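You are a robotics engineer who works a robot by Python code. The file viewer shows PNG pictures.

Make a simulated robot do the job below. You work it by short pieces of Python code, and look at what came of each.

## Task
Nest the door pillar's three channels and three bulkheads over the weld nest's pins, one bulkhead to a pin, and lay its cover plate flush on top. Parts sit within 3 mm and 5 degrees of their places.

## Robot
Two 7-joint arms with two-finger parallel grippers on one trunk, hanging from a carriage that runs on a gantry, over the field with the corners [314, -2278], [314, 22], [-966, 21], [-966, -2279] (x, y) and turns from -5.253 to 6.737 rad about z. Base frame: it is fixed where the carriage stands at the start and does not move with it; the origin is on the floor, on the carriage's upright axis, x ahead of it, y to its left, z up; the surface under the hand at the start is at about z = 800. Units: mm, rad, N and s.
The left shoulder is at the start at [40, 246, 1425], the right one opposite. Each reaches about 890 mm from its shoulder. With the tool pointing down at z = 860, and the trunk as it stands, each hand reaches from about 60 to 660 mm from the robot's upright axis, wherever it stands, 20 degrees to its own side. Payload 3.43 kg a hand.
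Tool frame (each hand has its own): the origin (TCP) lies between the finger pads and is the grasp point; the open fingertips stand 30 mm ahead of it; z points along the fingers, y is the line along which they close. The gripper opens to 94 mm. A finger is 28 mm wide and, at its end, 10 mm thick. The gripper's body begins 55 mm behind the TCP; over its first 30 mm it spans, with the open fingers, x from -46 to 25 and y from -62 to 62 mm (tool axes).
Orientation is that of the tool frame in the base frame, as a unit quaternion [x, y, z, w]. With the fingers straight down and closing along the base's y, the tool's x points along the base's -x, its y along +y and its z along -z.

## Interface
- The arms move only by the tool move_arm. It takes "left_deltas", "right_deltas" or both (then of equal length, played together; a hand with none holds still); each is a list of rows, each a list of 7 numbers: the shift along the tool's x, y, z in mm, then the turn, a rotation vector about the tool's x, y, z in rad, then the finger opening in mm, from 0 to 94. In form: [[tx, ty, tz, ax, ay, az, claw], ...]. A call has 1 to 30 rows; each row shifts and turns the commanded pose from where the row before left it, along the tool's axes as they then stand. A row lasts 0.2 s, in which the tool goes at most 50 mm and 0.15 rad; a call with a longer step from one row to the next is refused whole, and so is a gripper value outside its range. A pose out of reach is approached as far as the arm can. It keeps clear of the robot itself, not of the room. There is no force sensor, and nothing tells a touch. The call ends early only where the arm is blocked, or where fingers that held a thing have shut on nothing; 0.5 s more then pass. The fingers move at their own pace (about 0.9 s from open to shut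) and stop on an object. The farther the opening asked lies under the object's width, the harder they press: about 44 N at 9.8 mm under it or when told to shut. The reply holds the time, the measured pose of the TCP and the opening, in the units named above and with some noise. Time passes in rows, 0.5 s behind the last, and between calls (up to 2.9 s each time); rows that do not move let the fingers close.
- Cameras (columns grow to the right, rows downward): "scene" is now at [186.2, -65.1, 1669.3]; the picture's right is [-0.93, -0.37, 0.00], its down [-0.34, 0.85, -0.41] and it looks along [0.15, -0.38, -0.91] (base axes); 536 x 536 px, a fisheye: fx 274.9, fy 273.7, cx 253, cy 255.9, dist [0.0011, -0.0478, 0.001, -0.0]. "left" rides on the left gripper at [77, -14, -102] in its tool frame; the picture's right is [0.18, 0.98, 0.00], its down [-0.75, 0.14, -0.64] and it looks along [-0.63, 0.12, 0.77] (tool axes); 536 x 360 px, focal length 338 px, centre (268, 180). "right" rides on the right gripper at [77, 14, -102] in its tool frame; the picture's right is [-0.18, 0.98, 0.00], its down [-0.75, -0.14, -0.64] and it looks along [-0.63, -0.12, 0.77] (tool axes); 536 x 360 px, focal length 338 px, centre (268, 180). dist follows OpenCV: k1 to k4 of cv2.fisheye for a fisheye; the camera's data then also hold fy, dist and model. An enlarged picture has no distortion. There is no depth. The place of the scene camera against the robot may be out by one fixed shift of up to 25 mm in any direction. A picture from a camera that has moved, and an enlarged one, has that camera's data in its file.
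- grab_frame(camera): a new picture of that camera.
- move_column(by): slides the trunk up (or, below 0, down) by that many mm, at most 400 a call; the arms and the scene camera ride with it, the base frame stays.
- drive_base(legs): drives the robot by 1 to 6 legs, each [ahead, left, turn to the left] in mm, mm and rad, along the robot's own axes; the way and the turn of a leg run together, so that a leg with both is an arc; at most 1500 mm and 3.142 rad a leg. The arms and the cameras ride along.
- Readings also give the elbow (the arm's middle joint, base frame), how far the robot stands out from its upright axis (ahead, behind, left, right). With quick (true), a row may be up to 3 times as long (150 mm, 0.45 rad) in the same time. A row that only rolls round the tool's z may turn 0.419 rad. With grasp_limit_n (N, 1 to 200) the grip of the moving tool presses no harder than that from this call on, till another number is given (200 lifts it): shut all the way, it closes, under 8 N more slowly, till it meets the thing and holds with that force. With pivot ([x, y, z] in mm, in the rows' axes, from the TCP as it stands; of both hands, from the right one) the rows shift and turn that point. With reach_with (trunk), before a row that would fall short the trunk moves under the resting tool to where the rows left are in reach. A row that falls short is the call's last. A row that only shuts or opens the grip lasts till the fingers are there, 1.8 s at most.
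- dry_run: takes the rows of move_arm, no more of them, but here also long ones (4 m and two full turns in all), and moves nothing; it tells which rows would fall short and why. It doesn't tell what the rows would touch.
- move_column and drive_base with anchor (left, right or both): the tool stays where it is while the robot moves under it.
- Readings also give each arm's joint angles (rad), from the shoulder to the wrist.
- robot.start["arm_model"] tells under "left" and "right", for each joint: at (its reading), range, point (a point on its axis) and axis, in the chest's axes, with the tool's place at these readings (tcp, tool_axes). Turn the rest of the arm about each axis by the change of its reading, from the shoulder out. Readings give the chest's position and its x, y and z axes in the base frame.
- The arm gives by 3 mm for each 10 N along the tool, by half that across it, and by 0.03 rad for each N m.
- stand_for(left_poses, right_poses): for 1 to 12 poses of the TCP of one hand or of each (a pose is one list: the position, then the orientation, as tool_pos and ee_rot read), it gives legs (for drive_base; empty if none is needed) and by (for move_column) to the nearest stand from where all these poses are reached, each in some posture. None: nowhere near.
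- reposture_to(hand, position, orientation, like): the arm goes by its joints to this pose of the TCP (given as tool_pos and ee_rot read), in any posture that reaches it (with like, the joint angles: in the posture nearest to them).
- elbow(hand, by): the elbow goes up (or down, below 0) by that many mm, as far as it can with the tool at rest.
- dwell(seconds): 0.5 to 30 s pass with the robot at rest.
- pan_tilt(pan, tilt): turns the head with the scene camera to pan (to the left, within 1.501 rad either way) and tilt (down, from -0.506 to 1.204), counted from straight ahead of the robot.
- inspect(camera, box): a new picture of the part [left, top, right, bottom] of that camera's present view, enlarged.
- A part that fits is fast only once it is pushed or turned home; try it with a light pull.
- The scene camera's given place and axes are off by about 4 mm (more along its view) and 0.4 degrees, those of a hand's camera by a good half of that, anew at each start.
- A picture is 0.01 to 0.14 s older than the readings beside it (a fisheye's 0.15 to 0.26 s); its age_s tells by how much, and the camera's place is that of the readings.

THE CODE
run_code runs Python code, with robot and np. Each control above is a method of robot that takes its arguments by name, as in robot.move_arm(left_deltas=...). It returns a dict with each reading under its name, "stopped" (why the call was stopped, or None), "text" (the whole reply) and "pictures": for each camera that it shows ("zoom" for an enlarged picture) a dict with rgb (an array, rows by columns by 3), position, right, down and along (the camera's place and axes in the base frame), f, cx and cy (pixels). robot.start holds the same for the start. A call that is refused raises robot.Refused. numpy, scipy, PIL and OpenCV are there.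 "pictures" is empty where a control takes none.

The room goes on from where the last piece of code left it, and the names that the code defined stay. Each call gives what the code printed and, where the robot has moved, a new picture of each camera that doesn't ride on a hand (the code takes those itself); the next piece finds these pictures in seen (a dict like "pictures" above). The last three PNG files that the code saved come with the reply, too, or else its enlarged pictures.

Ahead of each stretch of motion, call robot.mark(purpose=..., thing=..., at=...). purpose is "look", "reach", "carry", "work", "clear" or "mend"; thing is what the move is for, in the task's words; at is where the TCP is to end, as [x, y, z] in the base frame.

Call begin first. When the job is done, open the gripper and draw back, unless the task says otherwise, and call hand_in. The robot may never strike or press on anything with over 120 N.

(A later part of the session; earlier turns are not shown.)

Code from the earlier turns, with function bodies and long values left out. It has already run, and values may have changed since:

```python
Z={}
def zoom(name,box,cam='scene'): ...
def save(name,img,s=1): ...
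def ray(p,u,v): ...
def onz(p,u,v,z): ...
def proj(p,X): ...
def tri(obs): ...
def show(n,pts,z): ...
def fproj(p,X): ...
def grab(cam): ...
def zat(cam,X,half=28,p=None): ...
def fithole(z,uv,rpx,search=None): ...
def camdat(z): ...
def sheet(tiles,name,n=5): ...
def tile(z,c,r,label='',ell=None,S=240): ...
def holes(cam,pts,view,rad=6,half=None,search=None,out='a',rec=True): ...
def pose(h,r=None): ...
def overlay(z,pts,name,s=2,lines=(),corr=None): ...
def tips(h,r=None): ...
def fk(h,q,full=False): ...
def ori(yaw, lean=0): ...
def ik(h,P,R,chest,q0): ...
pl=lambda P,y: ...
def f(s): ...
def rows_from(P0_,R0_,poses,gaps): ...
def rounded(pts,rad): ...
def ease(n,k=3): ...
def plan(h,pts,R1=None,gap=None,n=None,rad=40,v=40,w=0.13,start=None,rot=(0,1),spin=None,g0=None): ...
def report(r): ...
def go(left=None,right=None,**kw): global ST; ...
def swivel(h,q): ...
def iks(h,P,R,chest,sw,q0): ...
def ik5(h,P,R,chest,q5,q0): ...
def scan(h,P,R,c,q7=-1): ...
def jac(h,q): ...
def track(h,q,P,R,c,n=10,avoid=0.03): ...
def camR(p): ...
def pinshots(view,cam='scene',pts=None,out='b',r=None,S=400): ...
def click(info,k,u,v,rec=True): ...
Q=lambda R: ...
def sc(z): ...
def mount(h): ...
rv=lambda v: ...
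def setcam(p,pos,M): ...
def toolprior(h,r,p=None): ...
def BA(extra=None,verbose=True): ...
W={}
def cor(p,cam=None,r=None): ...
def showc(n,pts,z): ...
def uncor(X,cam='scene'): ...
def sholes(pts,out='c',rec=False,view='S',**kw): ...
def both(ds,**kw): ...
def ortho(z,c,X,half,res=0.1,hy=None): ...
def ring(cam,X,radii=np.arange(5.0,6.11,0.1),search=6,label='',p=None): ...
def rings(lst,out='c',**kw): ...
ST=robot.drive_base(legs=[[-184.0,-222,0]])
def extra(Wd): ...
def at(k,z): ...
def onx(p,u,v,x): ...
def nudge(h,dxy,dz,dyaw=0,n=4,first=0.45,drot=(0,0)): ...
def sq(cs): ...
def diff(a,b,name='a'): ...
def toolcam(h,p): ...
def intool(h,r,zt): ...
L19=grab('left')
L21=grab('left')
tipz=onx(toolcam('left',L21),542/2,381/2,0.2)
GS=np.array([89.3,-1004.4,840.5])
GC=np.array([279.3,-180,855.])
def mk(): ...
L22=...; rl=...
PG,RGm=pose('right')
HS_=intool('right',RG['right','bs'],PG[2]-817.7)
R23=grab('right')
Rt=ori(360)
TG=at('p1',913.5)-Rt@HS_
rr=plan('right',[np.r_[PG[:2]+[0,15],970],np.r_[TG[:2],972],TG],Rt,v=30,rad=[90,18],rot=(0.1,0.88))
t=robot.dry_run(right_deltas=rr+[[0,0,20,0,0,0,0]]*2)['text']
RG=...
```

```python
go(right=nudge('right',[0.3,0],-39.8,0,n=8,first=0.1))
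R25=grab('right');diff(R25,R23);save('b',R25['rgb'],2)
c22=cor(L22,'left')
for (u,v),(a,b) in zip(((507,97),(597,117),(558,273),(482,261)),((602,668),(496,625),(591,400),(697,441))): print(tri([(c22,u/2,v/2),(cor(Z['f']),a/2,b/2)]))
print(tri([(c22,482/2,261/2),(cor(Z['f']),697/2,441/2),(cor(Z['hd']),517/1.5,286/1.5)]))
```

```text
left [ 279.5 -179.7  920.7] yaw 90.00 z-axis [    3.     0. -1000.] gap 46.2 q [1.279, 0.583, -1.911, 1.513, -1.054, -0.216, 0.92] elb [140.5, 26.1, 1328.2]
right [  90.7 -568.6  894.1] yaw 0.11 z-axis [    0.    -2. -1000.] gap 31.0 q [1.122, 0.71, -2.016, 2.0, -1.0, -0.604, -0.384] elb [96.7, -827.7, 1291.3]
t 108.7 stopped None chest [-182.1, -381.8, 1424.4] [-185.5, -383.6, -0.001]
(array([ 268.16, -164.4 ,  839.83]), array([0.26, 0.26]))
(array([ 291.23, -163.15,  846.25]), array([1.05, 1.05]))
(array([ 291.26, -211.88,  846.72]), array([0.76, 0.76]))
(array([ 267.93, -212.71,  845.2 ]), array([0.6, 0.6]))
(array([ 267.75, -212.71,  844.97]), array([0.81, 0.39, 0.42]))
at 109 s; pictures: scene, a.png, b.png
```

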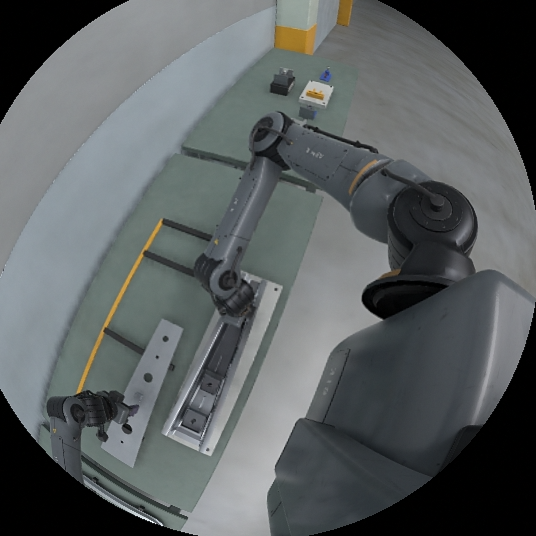

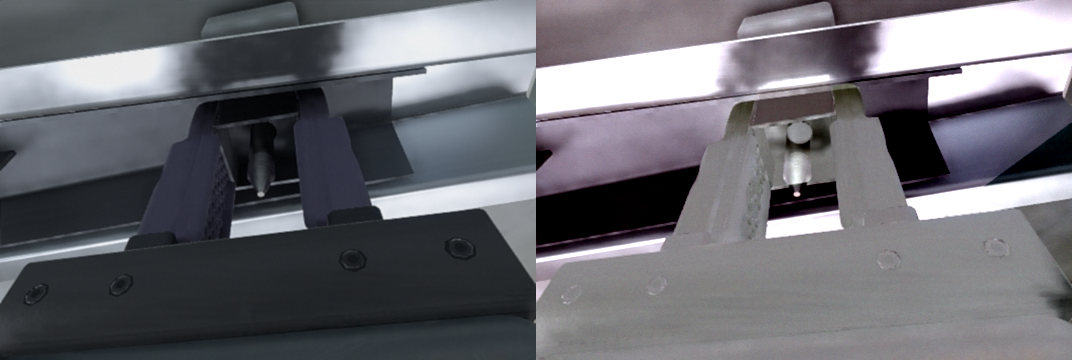

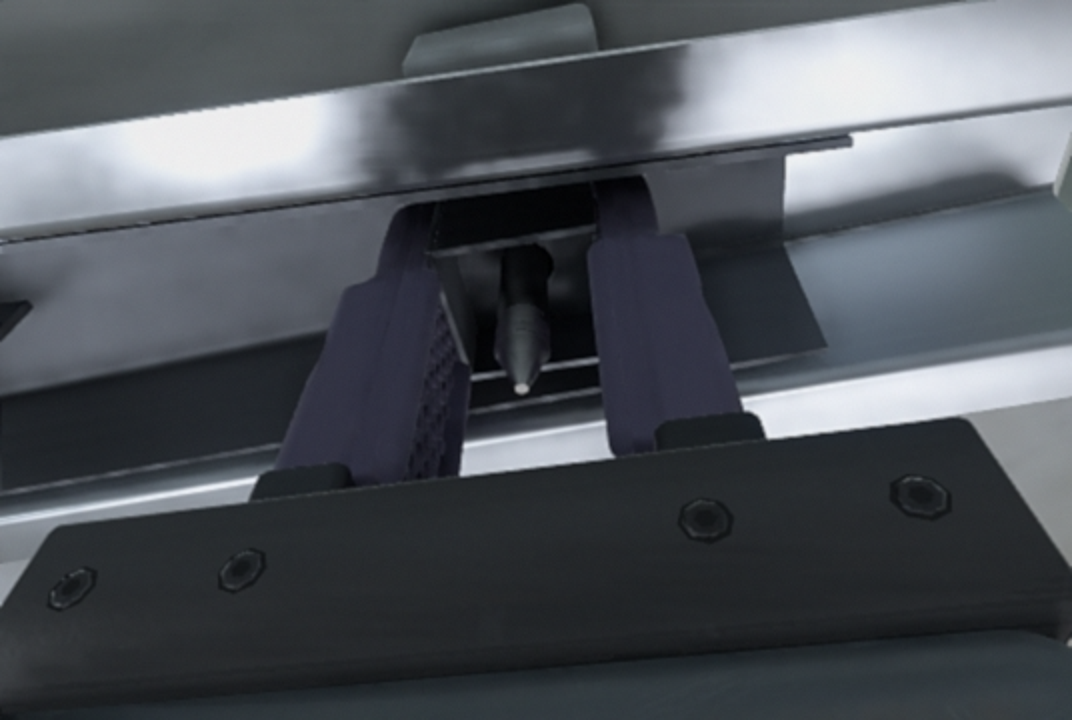

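```python
tipz=onx(toolcam('right',R25),521/2,388/2,-1.3);print('tip in tool',tipz,'-> TCP z',910.8+tipz[2])
GC=np.array([279.4,-176,855.]);PARK=np.array([130,-790,985.])
def mk():
    P,R=pose('right')
    rr=plan('right',[P+[0,0,85],PARK],None,39,v=34,rad=25)
    rl=plan('left',[GC],ori(90),44,n=7);rl=[[0,0,0,0,0,0,46]]*(len(rr)-7)+rl
    return rl,rr
rl,rr=mk();t=robot.dry_run(left_deltas=rl,right_deltas=rr)['text'];print(t,len(rl))
if t.startswith('every') and abs(910.8+tipz[2]-895)<2:
    robot.mark(purpose='clear',thing='small bulkhead',at=PARK.tolist())
    go(right=[[0,0,0,0,0,0,39]])
    rl,rr=mk()
    robot.mark(purpose='reach',thing='cover plate',at=GC.tolist())
    go(rl,rr)
    L26=grab('left');save('a',L26['rgb'],2)
    zb=zat('scene',uncor([89,-569,880]),24);Z['bsp']=zb;save('b',zb['rgb'],2)
    zb=zat('scene',uncor([89,-420,880]),90);save('c',zb['rgb'],2)
```

```text
tip in tool [ -1.3   -0.85 -15.29] -> TCP z 895.5120567915646
every row is in reach 12
left [ 279.5 -179.8  920.7] yaw 90.00 z-axis [    3.     0. -1000.] gap 46.2 q [1.279, 0.583, -1.911, 1.513, -1.052, -0.216, 0.92] elb [140.5, 26.1, 1328.2]
right [  90.7 -568.6  894.2] yaw 0.11 z-axis [    0.    -2. -1000.] gap 39.0 q [1.122, 0.71, -2.016, 2.0, -1.0, -0.604, -0.384] elb [98.1, -826.9, 1290.4]
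t 109.5 stopped None chest [-182.1, -381.8, 1424.4] [-185.5, -383.6, -0.001]
left [ 278.1 -175.8  854.5] yaw 90.00 z-axis [    3.     0. -1000.] gap 43.0 q [1.175, 0.506, -1.965, 1.328, -0.918, -0.202, 0.826] elb [144.5, 4.8, 1294.3]
right [ 129.8 -790.5  986.3] yaw 0.11 z-axis [    0.    -2. -1000.] gap 39.0 q [1.337, 1.381, -1.93, 2.046, -1.052, -0.3, -0.979] elb [-54.9, -956.8, 1393.2]
t 112.4 stopped None chest [-181.3, -381.4, 1427.3] [-185.5, -383.6, -0.001]
at 112 s; pictures: scene, a.png, b.png, c.png
```

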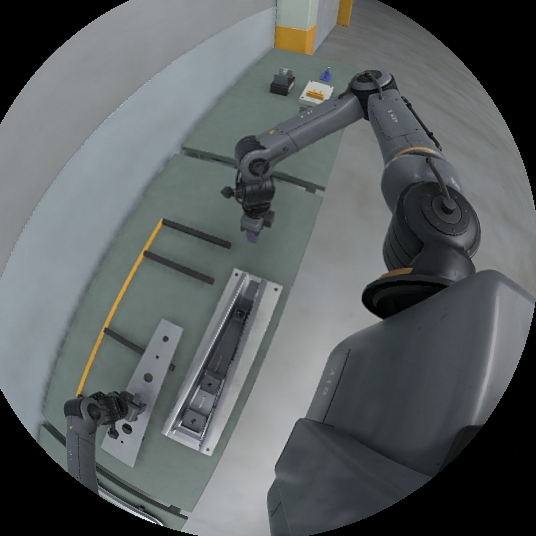

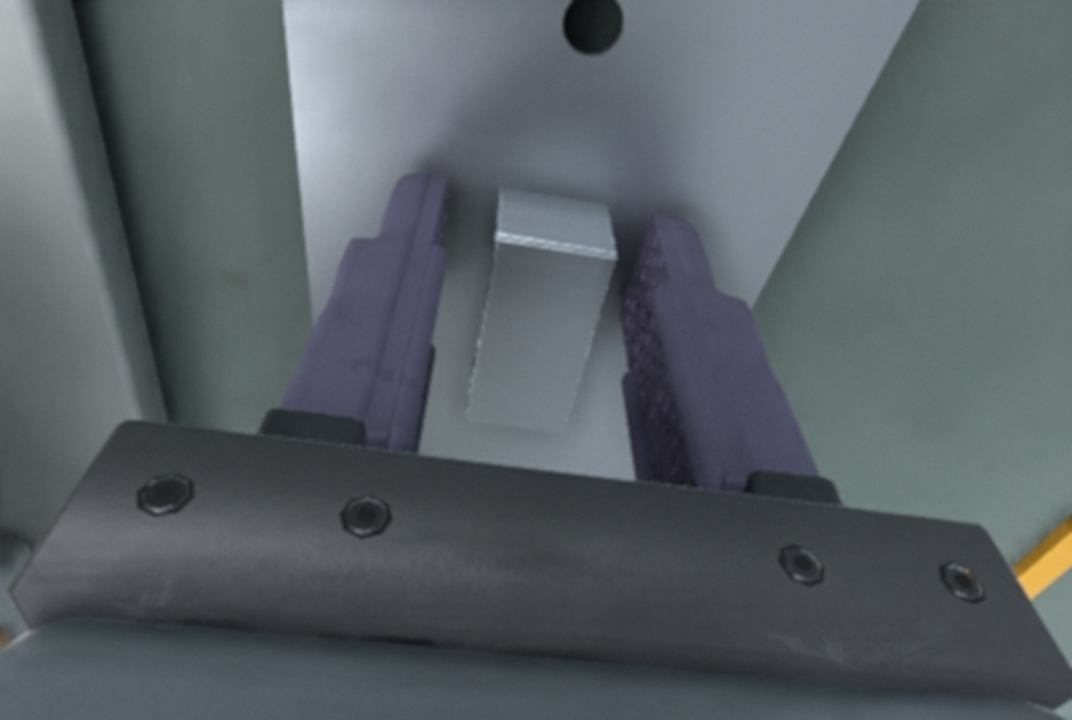

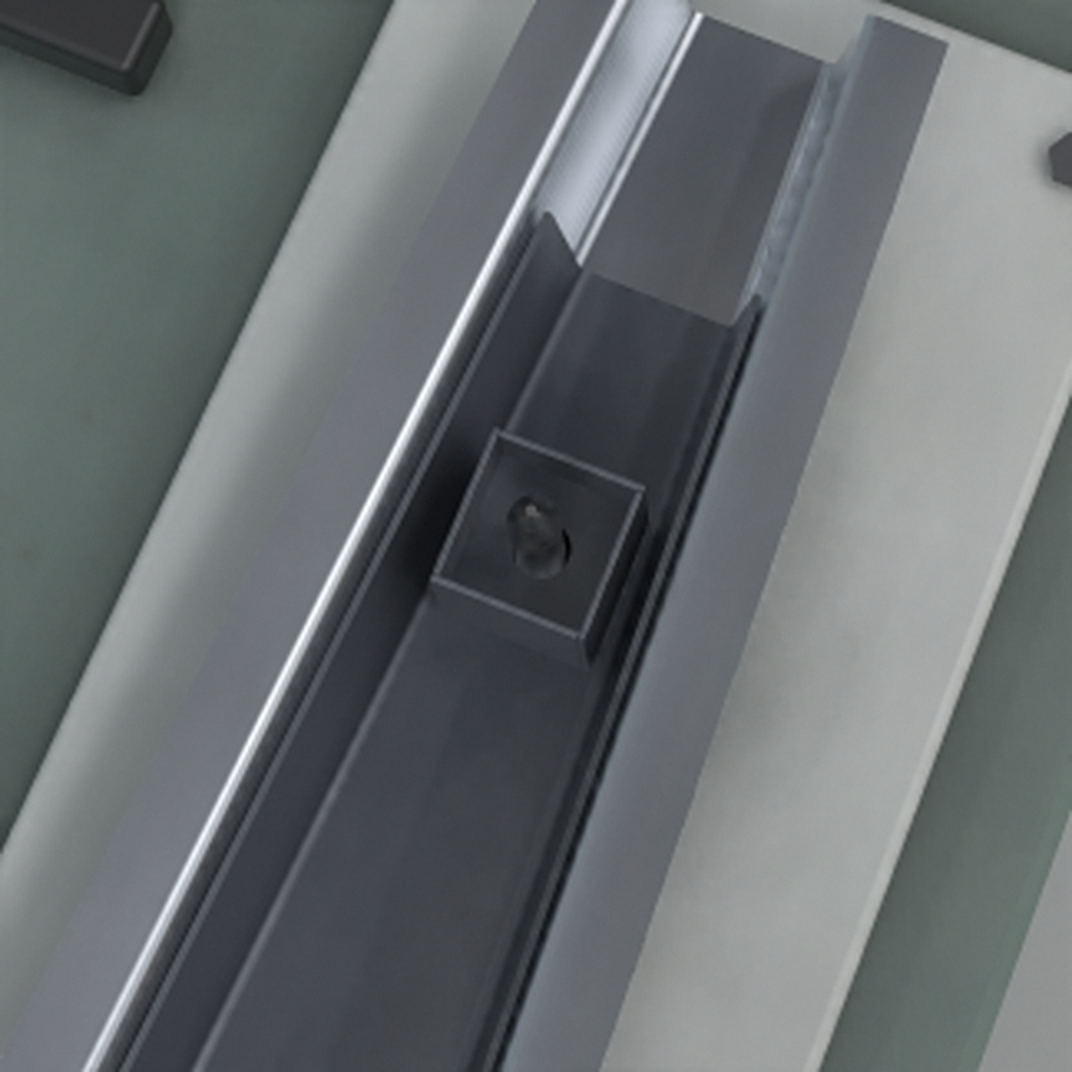

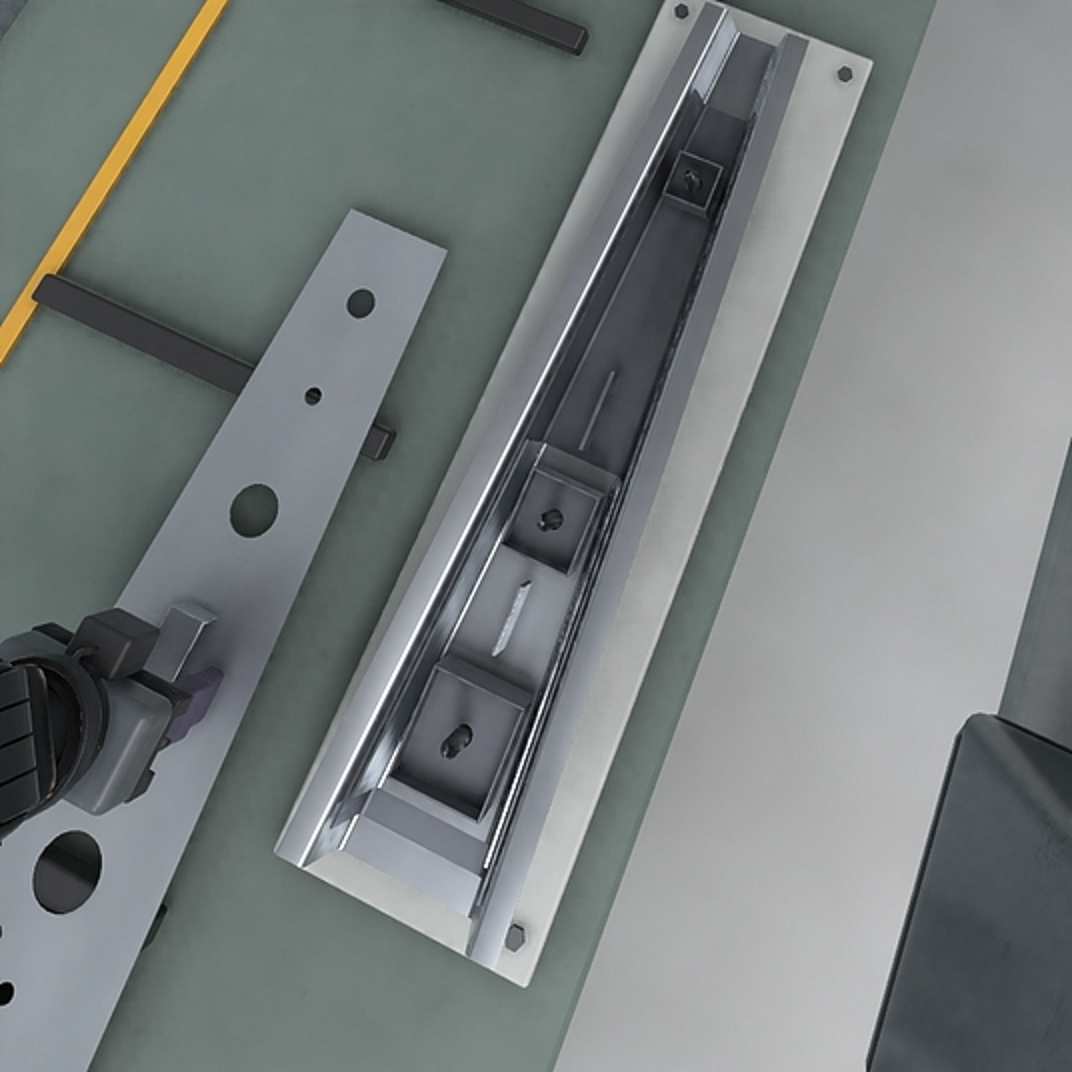

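```python
sq(showc('bsp',dict(a=(497,429),b=(646,487),c=(582,641),d=(430,580)),887.5))
cb=cor(Z['bmp']);sq([onz(cb,(u-804)/1.5,v/1.5,889) for u,v in ((1183,247),(1361,329),(1274,539),(1091,450))])
showc('bsp',dict(o=(948,43),i=(875,16)),893)
go(left=[[0,0,0,0,0,0,0]])
PGl,RGl=pose('left')
RG=rings([('scene','c1',W['c1']),('scene','c3',W['c3']),('left','c2',W['c2'])],search=3,radii=np.arange(5.3,5.9,0.1))
HC={k[1]:v['Y'] for k,v in RG.items()};L27=grab('left')
if 21<ST['left_finger_gap']<25:
    robot.mark(purpose='carry',thing='cover plate',at=[89,-396,928])
    go(left=plan('left',[PGl+[0,0,45]],n=6))
    diff(grab('left'),L27);d=pose('left')[0]-PGl
    RG=rings([('scene','c1',HC['c1']+d),('scene','c3',HC['c3']+d),('left','c2',HC['c2']+d)],search=5,radii=np.arange(5.3,5.9,0.1))
```

```text
bsp 887.5 {'a': (104.8, -584.1), 'b': (73.6, -584.5), 'c': (73.7, -552.9), 'd': (105.1, -552.6)} mean [  89.3  -568.55]
centre [  89.3  -568.55] sides [31.13 31.63 31.42 31.5 ] ang [ 0.75 89.88  0.51 89.36]
centre [  88.17 -348.37] sides [45.45 45.55 46.01 45.17] ang [89.98 89.69 89.51 88.97]
bsp 893 {'o': (51.0, -688.5), 'i': (66.7, -688.4)} mean [  58.84 -688.46]
left [ 278.5 -175.6  854.3] yaw 90.00 z-axis [    3.     0. -1000.] gap 23.8 q [1.173, 0.506, -1.965, 1.326, -0.916, -0.202, 0.826] elb [144.5, 4.8, 1294.3]
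right [ 129.7 -790.7  986.4] yaw 0.11 z-axis [    0.    -2. -1000.] gap 39.0 q [1.337, 1.381, -1.93, 2.046, -1.054, -0.3, -0.979] elb [-56.8, -954.5, 1393.9]
t 113.1 stopped None chest [-181.3, -381.4, 1427.3] [-185.5, -383.6, -0.001]
scene c1 [ 279.37 -348.18  821.07] d [0.1 0.5 0. ] r 5.7
scene c3 [279.52  -7.66 821.07] d [0.2 0.7 0. ] r 5.3
left c2 [ 278.72 -128.87  821.11] d [-0.6 -0.4  0. ] r 5.7
left [ 278.8 -176.9  897.5] yaw 90.00 z-axis [    3.     0. -1000.] gap 23.8 q [1.241, 0.567, -1.925, 1.459, -1.009, -0.218, 0.881] elb [139.0, 23.3, 1320.0]
right [ 129.1 -790.5  985.5] yaw 0.11 z-axis [    0.    -2. -1000.] gap 39.0 q [1.337, 1.381, -1.93, 2.046, -1.054, -0.3, -0.979] elb [-56.8, -954.5, 1393.9]
t 114.8 stopped None chest [-181.7, -381.5, 1427.2] [-185.5, -383.6, -0.001]
scene c1 [ 278.57 -348.68  864.27] d [-1.1  0.8  0. ] r 5.5
scene c3 [278.32  -7.76 864.27] d [-1.5  1.2  0. ] r 5.3
left c2 [ 278.32 -128.77  864.31] d [-0.7  1.4  0. ] r 5.6
at 115 s; pictures: scene, a.png, c.png
```

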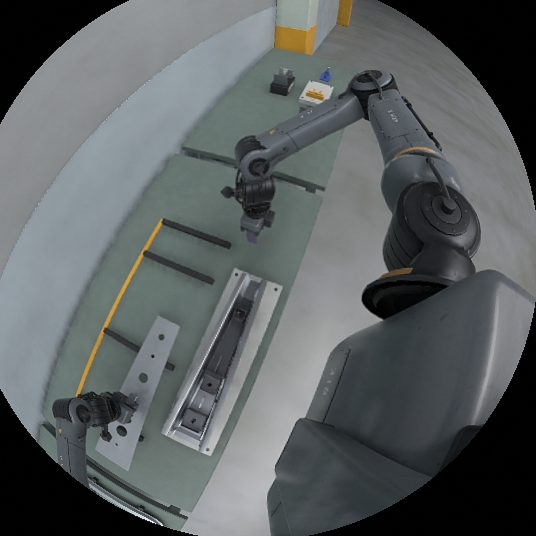

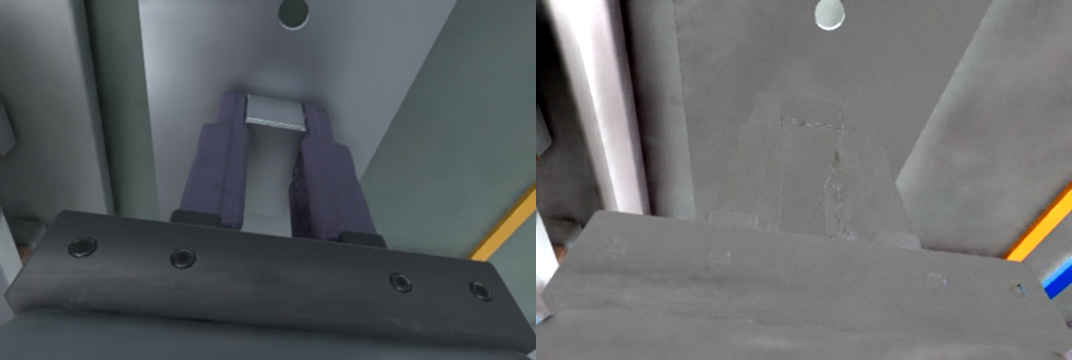

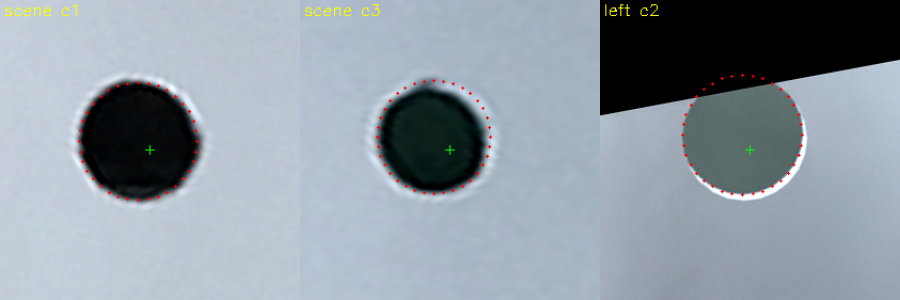

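```python
P,R=pose('left');d=np.array([-189.3,-220.1,0])
rl=plan('left',[P+d*0.2+[0,0,75],P+d*0.92+[0,0,75],P+d+[0,0,55]],ori(90),v=26,rad=35)
t=robot.dry_run(left_deltas=rl+[[0,0,14,0,0,0,0]]*2)['text'];print(t,len(rl))
if t.startswith('every'):
    go(left=rl)
    zf=pose('left')[0][2]-33.2
    RG=rings([('scene','c1',at('p1',zf)),('scene','c3',at('p3',zf)),('left','c2',at('p2',zf))],search=6,radii=np.arange(5.3,5.9,0.1))
    diff(grab('left'),L27)
```

```text
every row is in reach 16
left [  89.8 -395.7  955.4] yaw 89.68 z-axis [   -7.     1. -1000.] gap 23.8 q [1.283, 0.066, -1.983, 1.847, -1.229, -0.387, 1.772] elb [181.1, -143.3, 1315.4]
right [ 129.4 -790.1  985.4] yaw 0.11 z-axis [    0.    -2. -1000.] gap 39.0 q [1.339, 1.382, -1.929, 2.049, -1.058, -0.3, -0.977] elb [-55.9, -956.9, 1394.7]
t 118.5 stopped None chest [-181.6, -382.1, 1424.5] [-185.5, -383.6, -0.001]
scene c1 [  87.79 -568.31  922.2 ] d [-1.5  0.5  0. ] r 5.6
scene c3 [  89.47 -228.3   922.2 ] d [0.3 0.1 0. ] r 5.3
left c2 [  89.68 -348.95  922.2 ] d [ 0.5 -0.4  0. ] r 5.7
at 118 s; pictures: scene, c.png, a.png
```

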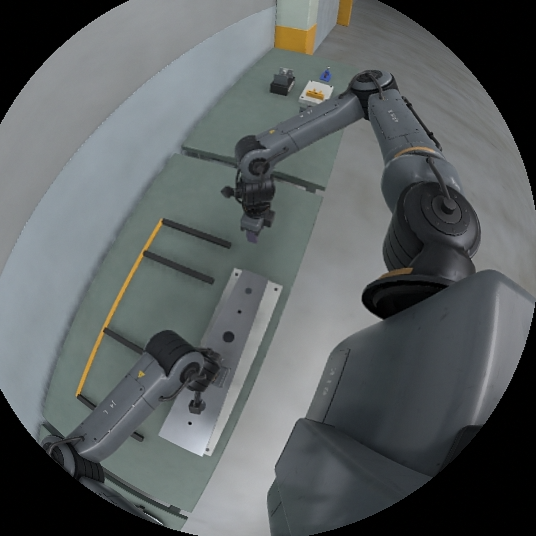

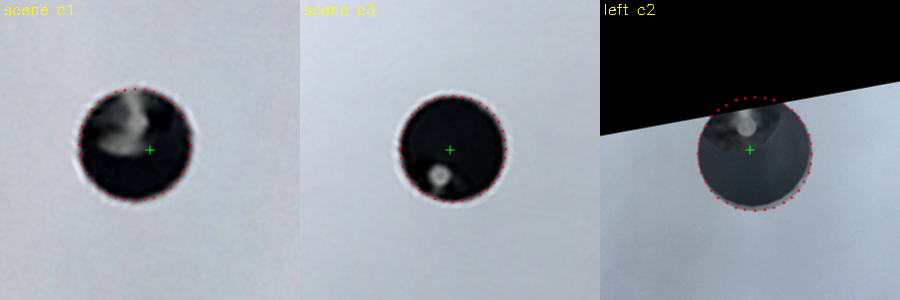

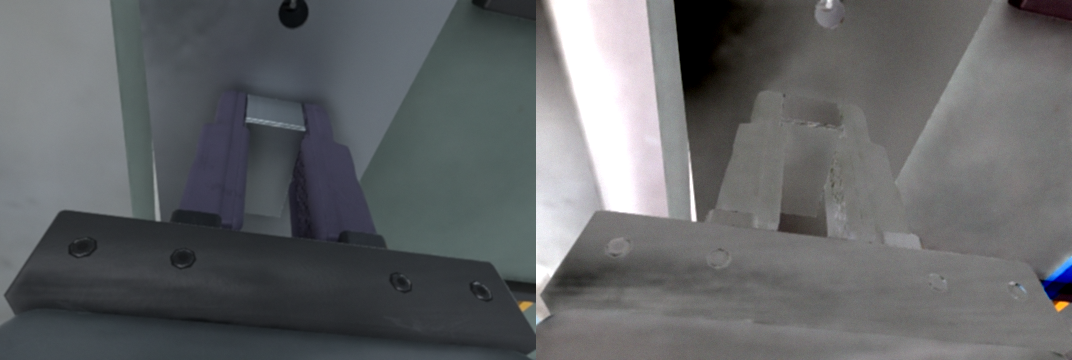

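```python
go(left=nudge('left',[0.5,0.1],926.6-955.0,0.003,n=8,first=0.25))
zf=pose('left')[0][2]-33.2
RG=rings([('scene','c1',at('p1',zf)),('scene','c3',at('p3',zf)),('left','c2',at('p2',zf))],search=2,radii=np.arange(5.3,5.9,0.1))
L28=grab('left');diff(L28,L27)
za=zat('scene',uncor([89,-190,890]),28);zb=zat('scene',uncor([89,-630,890]),28);Z['cw']=za;Z['cn']=zb;save('b',np.hstack([za['rgb'],zb['rgb']]),1.5)
```

```text
left [  90.8 -395.5  927.4] yaw 90.16 z-axis [    0.     0. -1000.] gap 23.8 q [1.236, 0.061, -2.018, 1.78, -1.176, -0.421, 1.714] elb [175.8, -143.3, 1301.5]
right [ 129.3 -790.1  985.4] yaw 0.11 z-axis [    0.    -2. -1000.] gap 39.0 q [1.339, 1.382, -1.929, 2.049, -1.058, -0.3, -0.977] elb [-55.9, -956.9, 1394.7]
t 120.3 stopped None chest [-181.7, -382.1, 1424.6] [-185.5, -383.6, -0.001]
scene c1 [  90.29 -568.61  894.2 ] d [1.  0.2 0. ] r 5.7
scene c3 [  89.77 -227.6   894.2 ] d [0.6 0.8 0. ] r 5.6
left c2 [  90.08 -349.45  894.2 ] d [ 0.9 -0.9  0. ] r 5.5
at 120 s; pictures: scene, c.png, a.png, b.png
```

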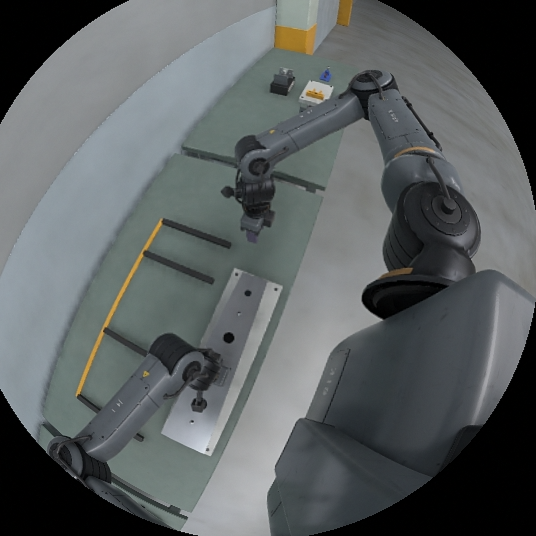

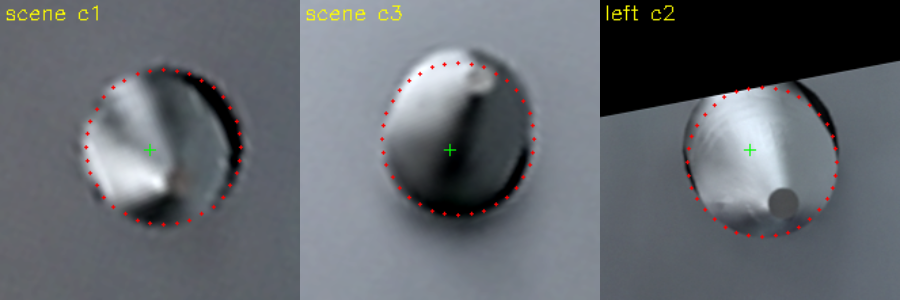

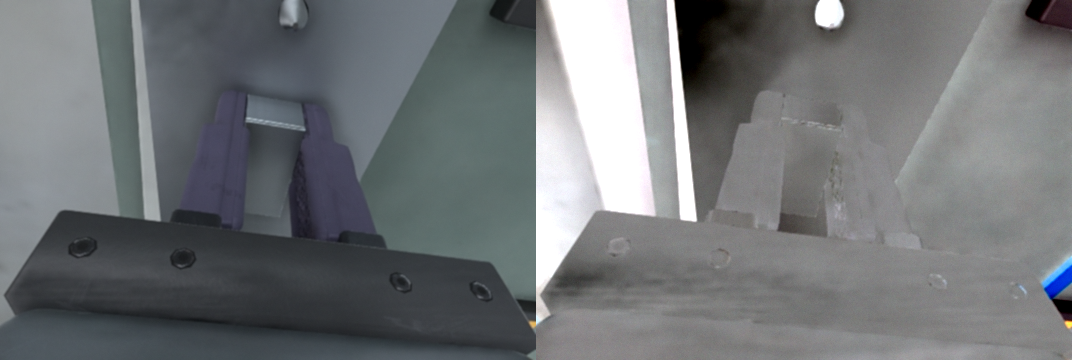

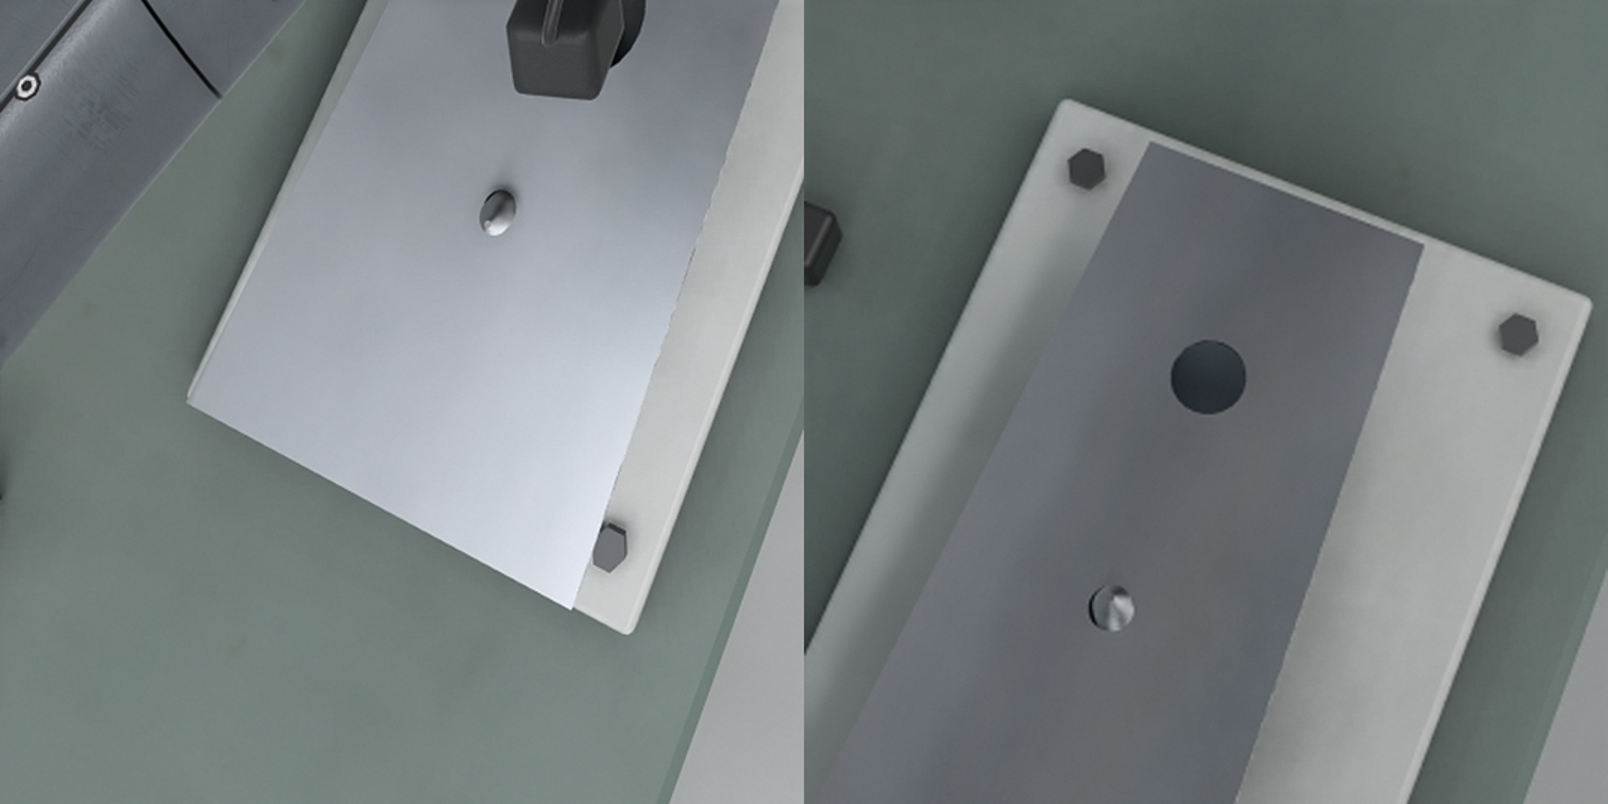

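```python
P,R=pose('left');END=np.array([150,-290,1020.])
rl=plan('left',[P+[0,0,60],END],None,60,v=28,rad=25)
t=robot.dry_run(left_deltas=rl)['text'];print(t)
robot.mark(purpose='clear',thing='cover plate',at=END.tolist())
go(left=[[0,0,0,0,0,0,44]])
diff(grab('left'),L28)
if t.startswith('every'):
    go(left=plan('left',[pose('left')[0]+[0,0,60],END],None,60,v=28,rad=25))
za=zat('scene',uncor([89,-190,890]),28);zb=zat('scene',uncor([89,-630,890]),28);Z['cw2']=za;Z['cn2']=zb;save('b',np.hstack([za['rgb'],zb['rgb']]),1.5)
zr=zat('right',[89,-680,885],90);overlay(zr,[[89.3+s*39.2,-688.7,894.2] for s in(-1,1)],'c',corr=cor)
```

```text
every row is in reach
left [  88.6 -396.1  926.3] yaw 90.16 z-axis [    0.     0. -1000.] gap 43.8 q [1.232, 0.061, -2.019, 1.777, -1.175, -0.424, 1.712] elb [175.8, -147.2, 1298.4]
right [ 129.6 -790.1  985.4] yaw 0.11 z-axis [    0.    -2. -1000.] gap 39.0 q [1.339, 1.382, -1.929, 2.049, -1.058, -0.3, -0.977] elb [-55.9, -956.9, 1394.7]
t 121.3 stopped None chest [-181.5, -382.1, 1424.5] [-185.5, -383.6, -0.001]
left [ 152.8 -288.9 1020. ] yaw 90.16 z-axis [    0.     0. -1000.] gap 59.7 q [1.517, 0.41, -1.997, 2.061, -1.19, -0.25, 1.618] elb [180.7, -28.1, 1394.7]
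right [ 129.6 -790.3  985.5] yaw 0.11 z-axis [    0.    -2. -1000.] gap 39.0 q [1.339, 1.382, -1.929, 2.049, -1.058, -0.3, -0.977] elb [-55.9, -956.9, 1394.7]
t 123.8 stopped None chest [-181.5, -382.1, 1424.6] [-185.5, -383.6, -0.001]
at 124 s; pictures: scene, a.png, b.png, c.png
```

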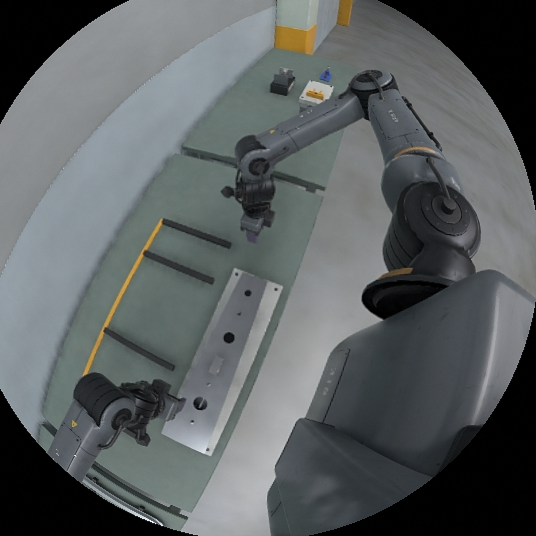

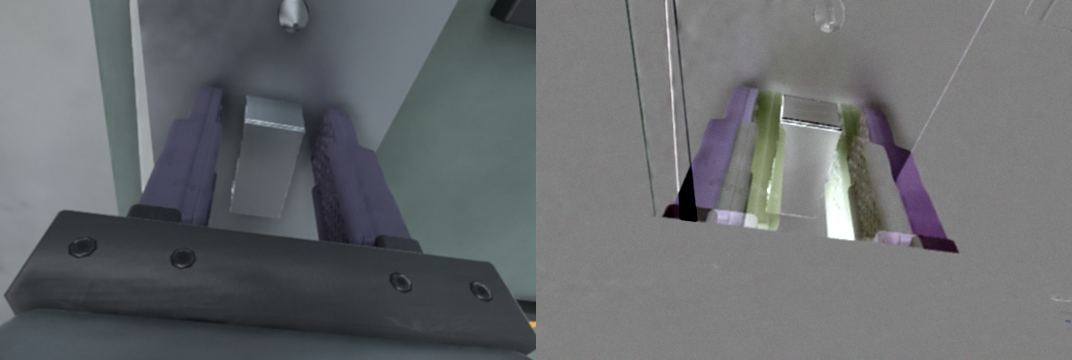

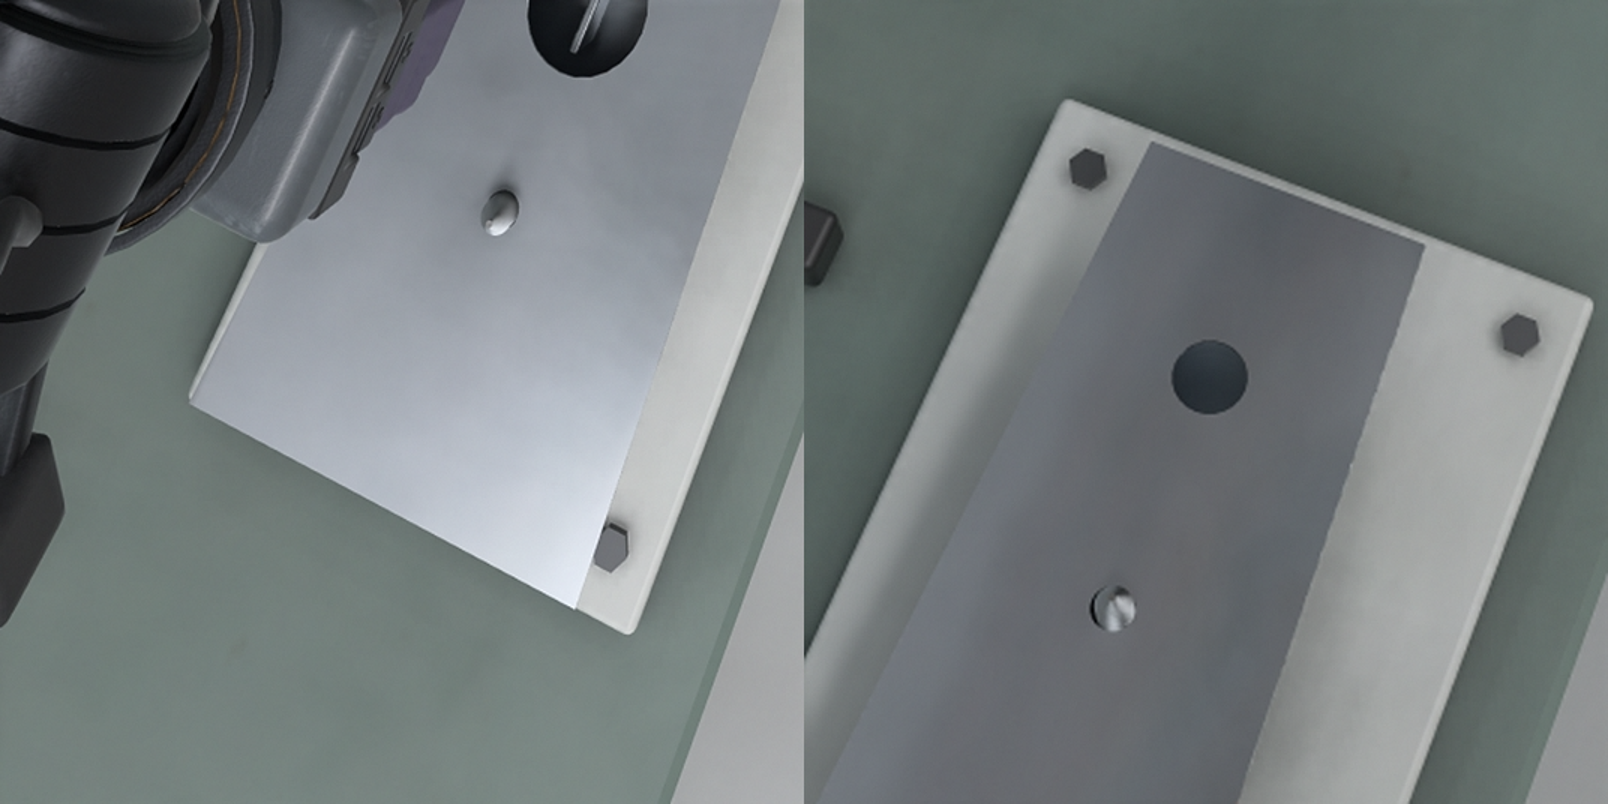

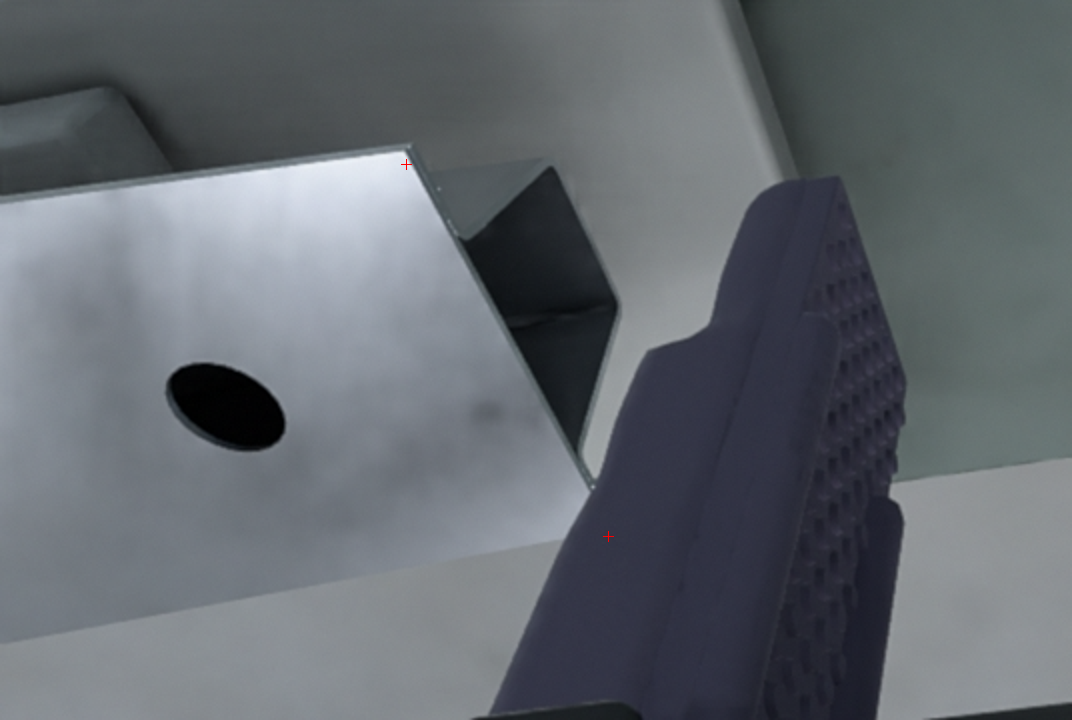

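```python
for n,uvs,o in (('cw2',((190,404),(575,609)),0),('cn2',((1151,141),(1425,246)),804)):
    X=[onz(cor(Z[n]),(u-o)/1.5,v/1.5,894.2) for u,v in uvs];print(n,X,np.mean(X,0))
showc('blp',dict(o=(21,818)),893);showc('bsp',dict(o=(948,43)),893)
save('a',zat('right',[122,-688,893],30)['rgb'],2)
save('b',zat('left',[142,-400,893],45)['rgb'],2)
save('c',zat('scene',uncor([150,-420,880]),110)['rgb'],2)
```

```text
cw2 [array([ 154.96, -148.06,  894.2 ]), array([  22.17, -148.54,  894.2 ])] [  88.57 -148.3   894.2 ]
cn2 [array([ 130.12, -688.82,  894.2 ]), array([  50.8, -688.7,  894.2])] [  90.46 -688.76  894.2 ]
blp 893 {'o': (156.2, -148.9)} mean [ 156.17 -148.92]
bsp 893 {'o': (51.0, -688.5)} mean [  51.03 -688.54]
at 124 s; pictures: a.png, b.png, c.png
```

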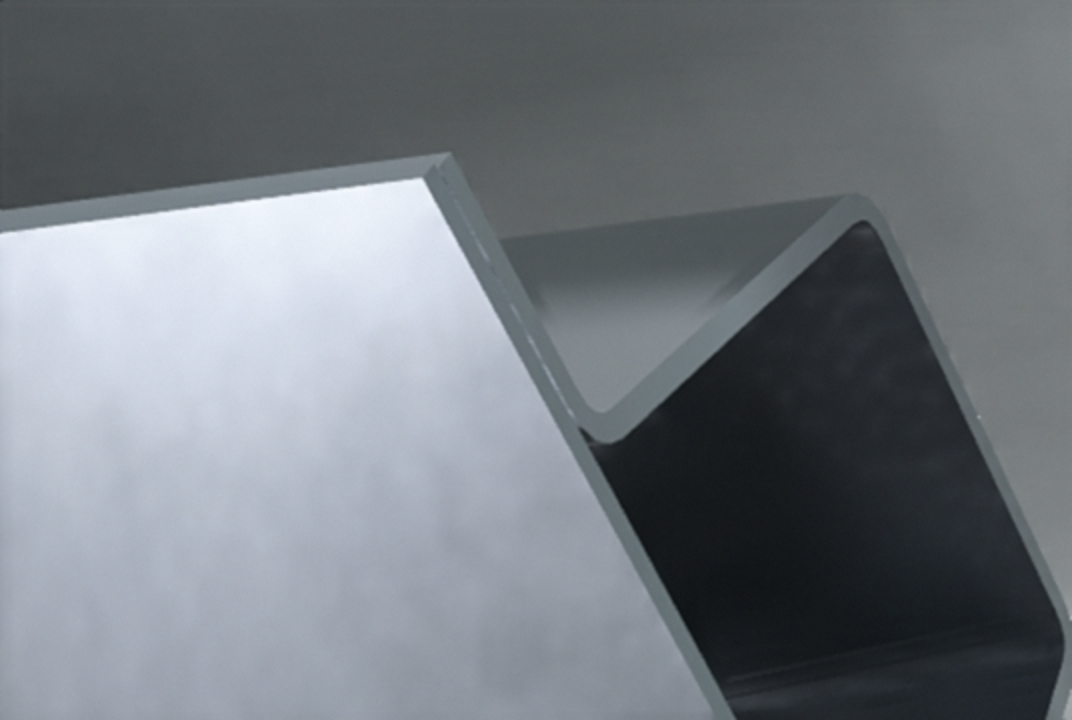

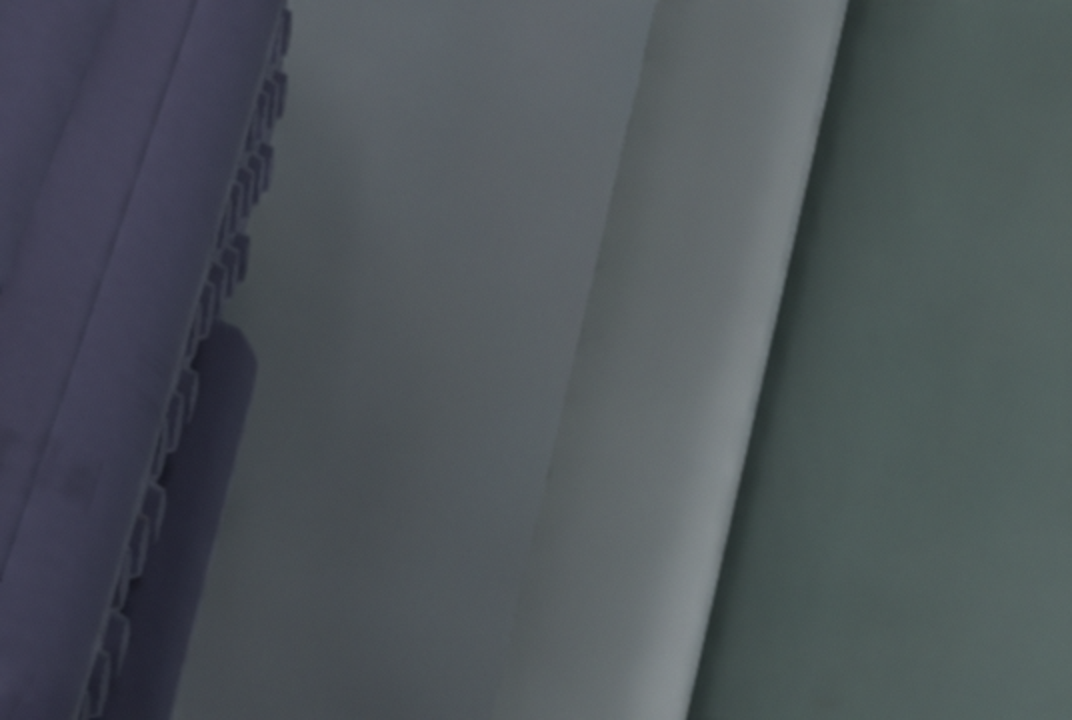

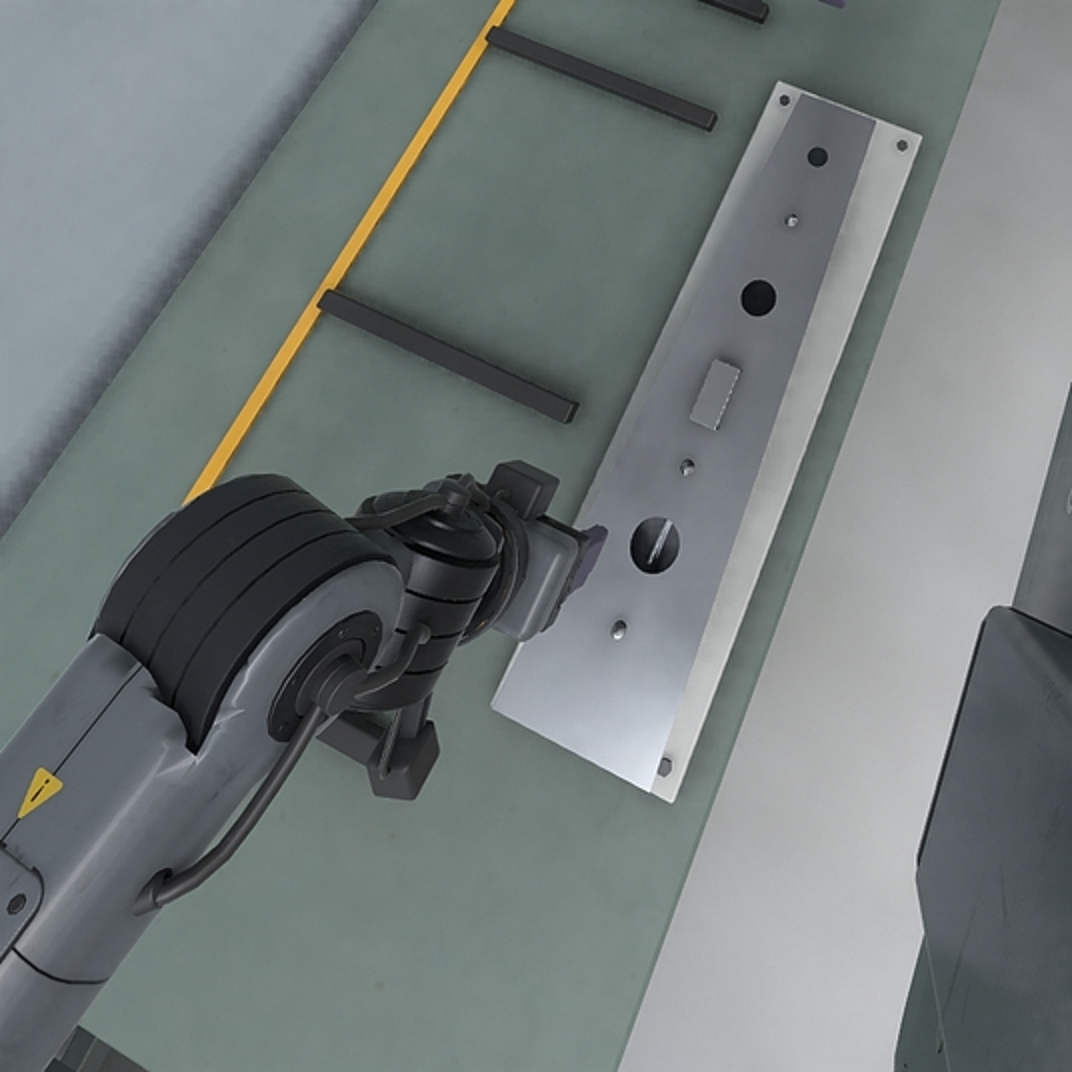

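Request:
hand_in()

```text
Handed in.
```

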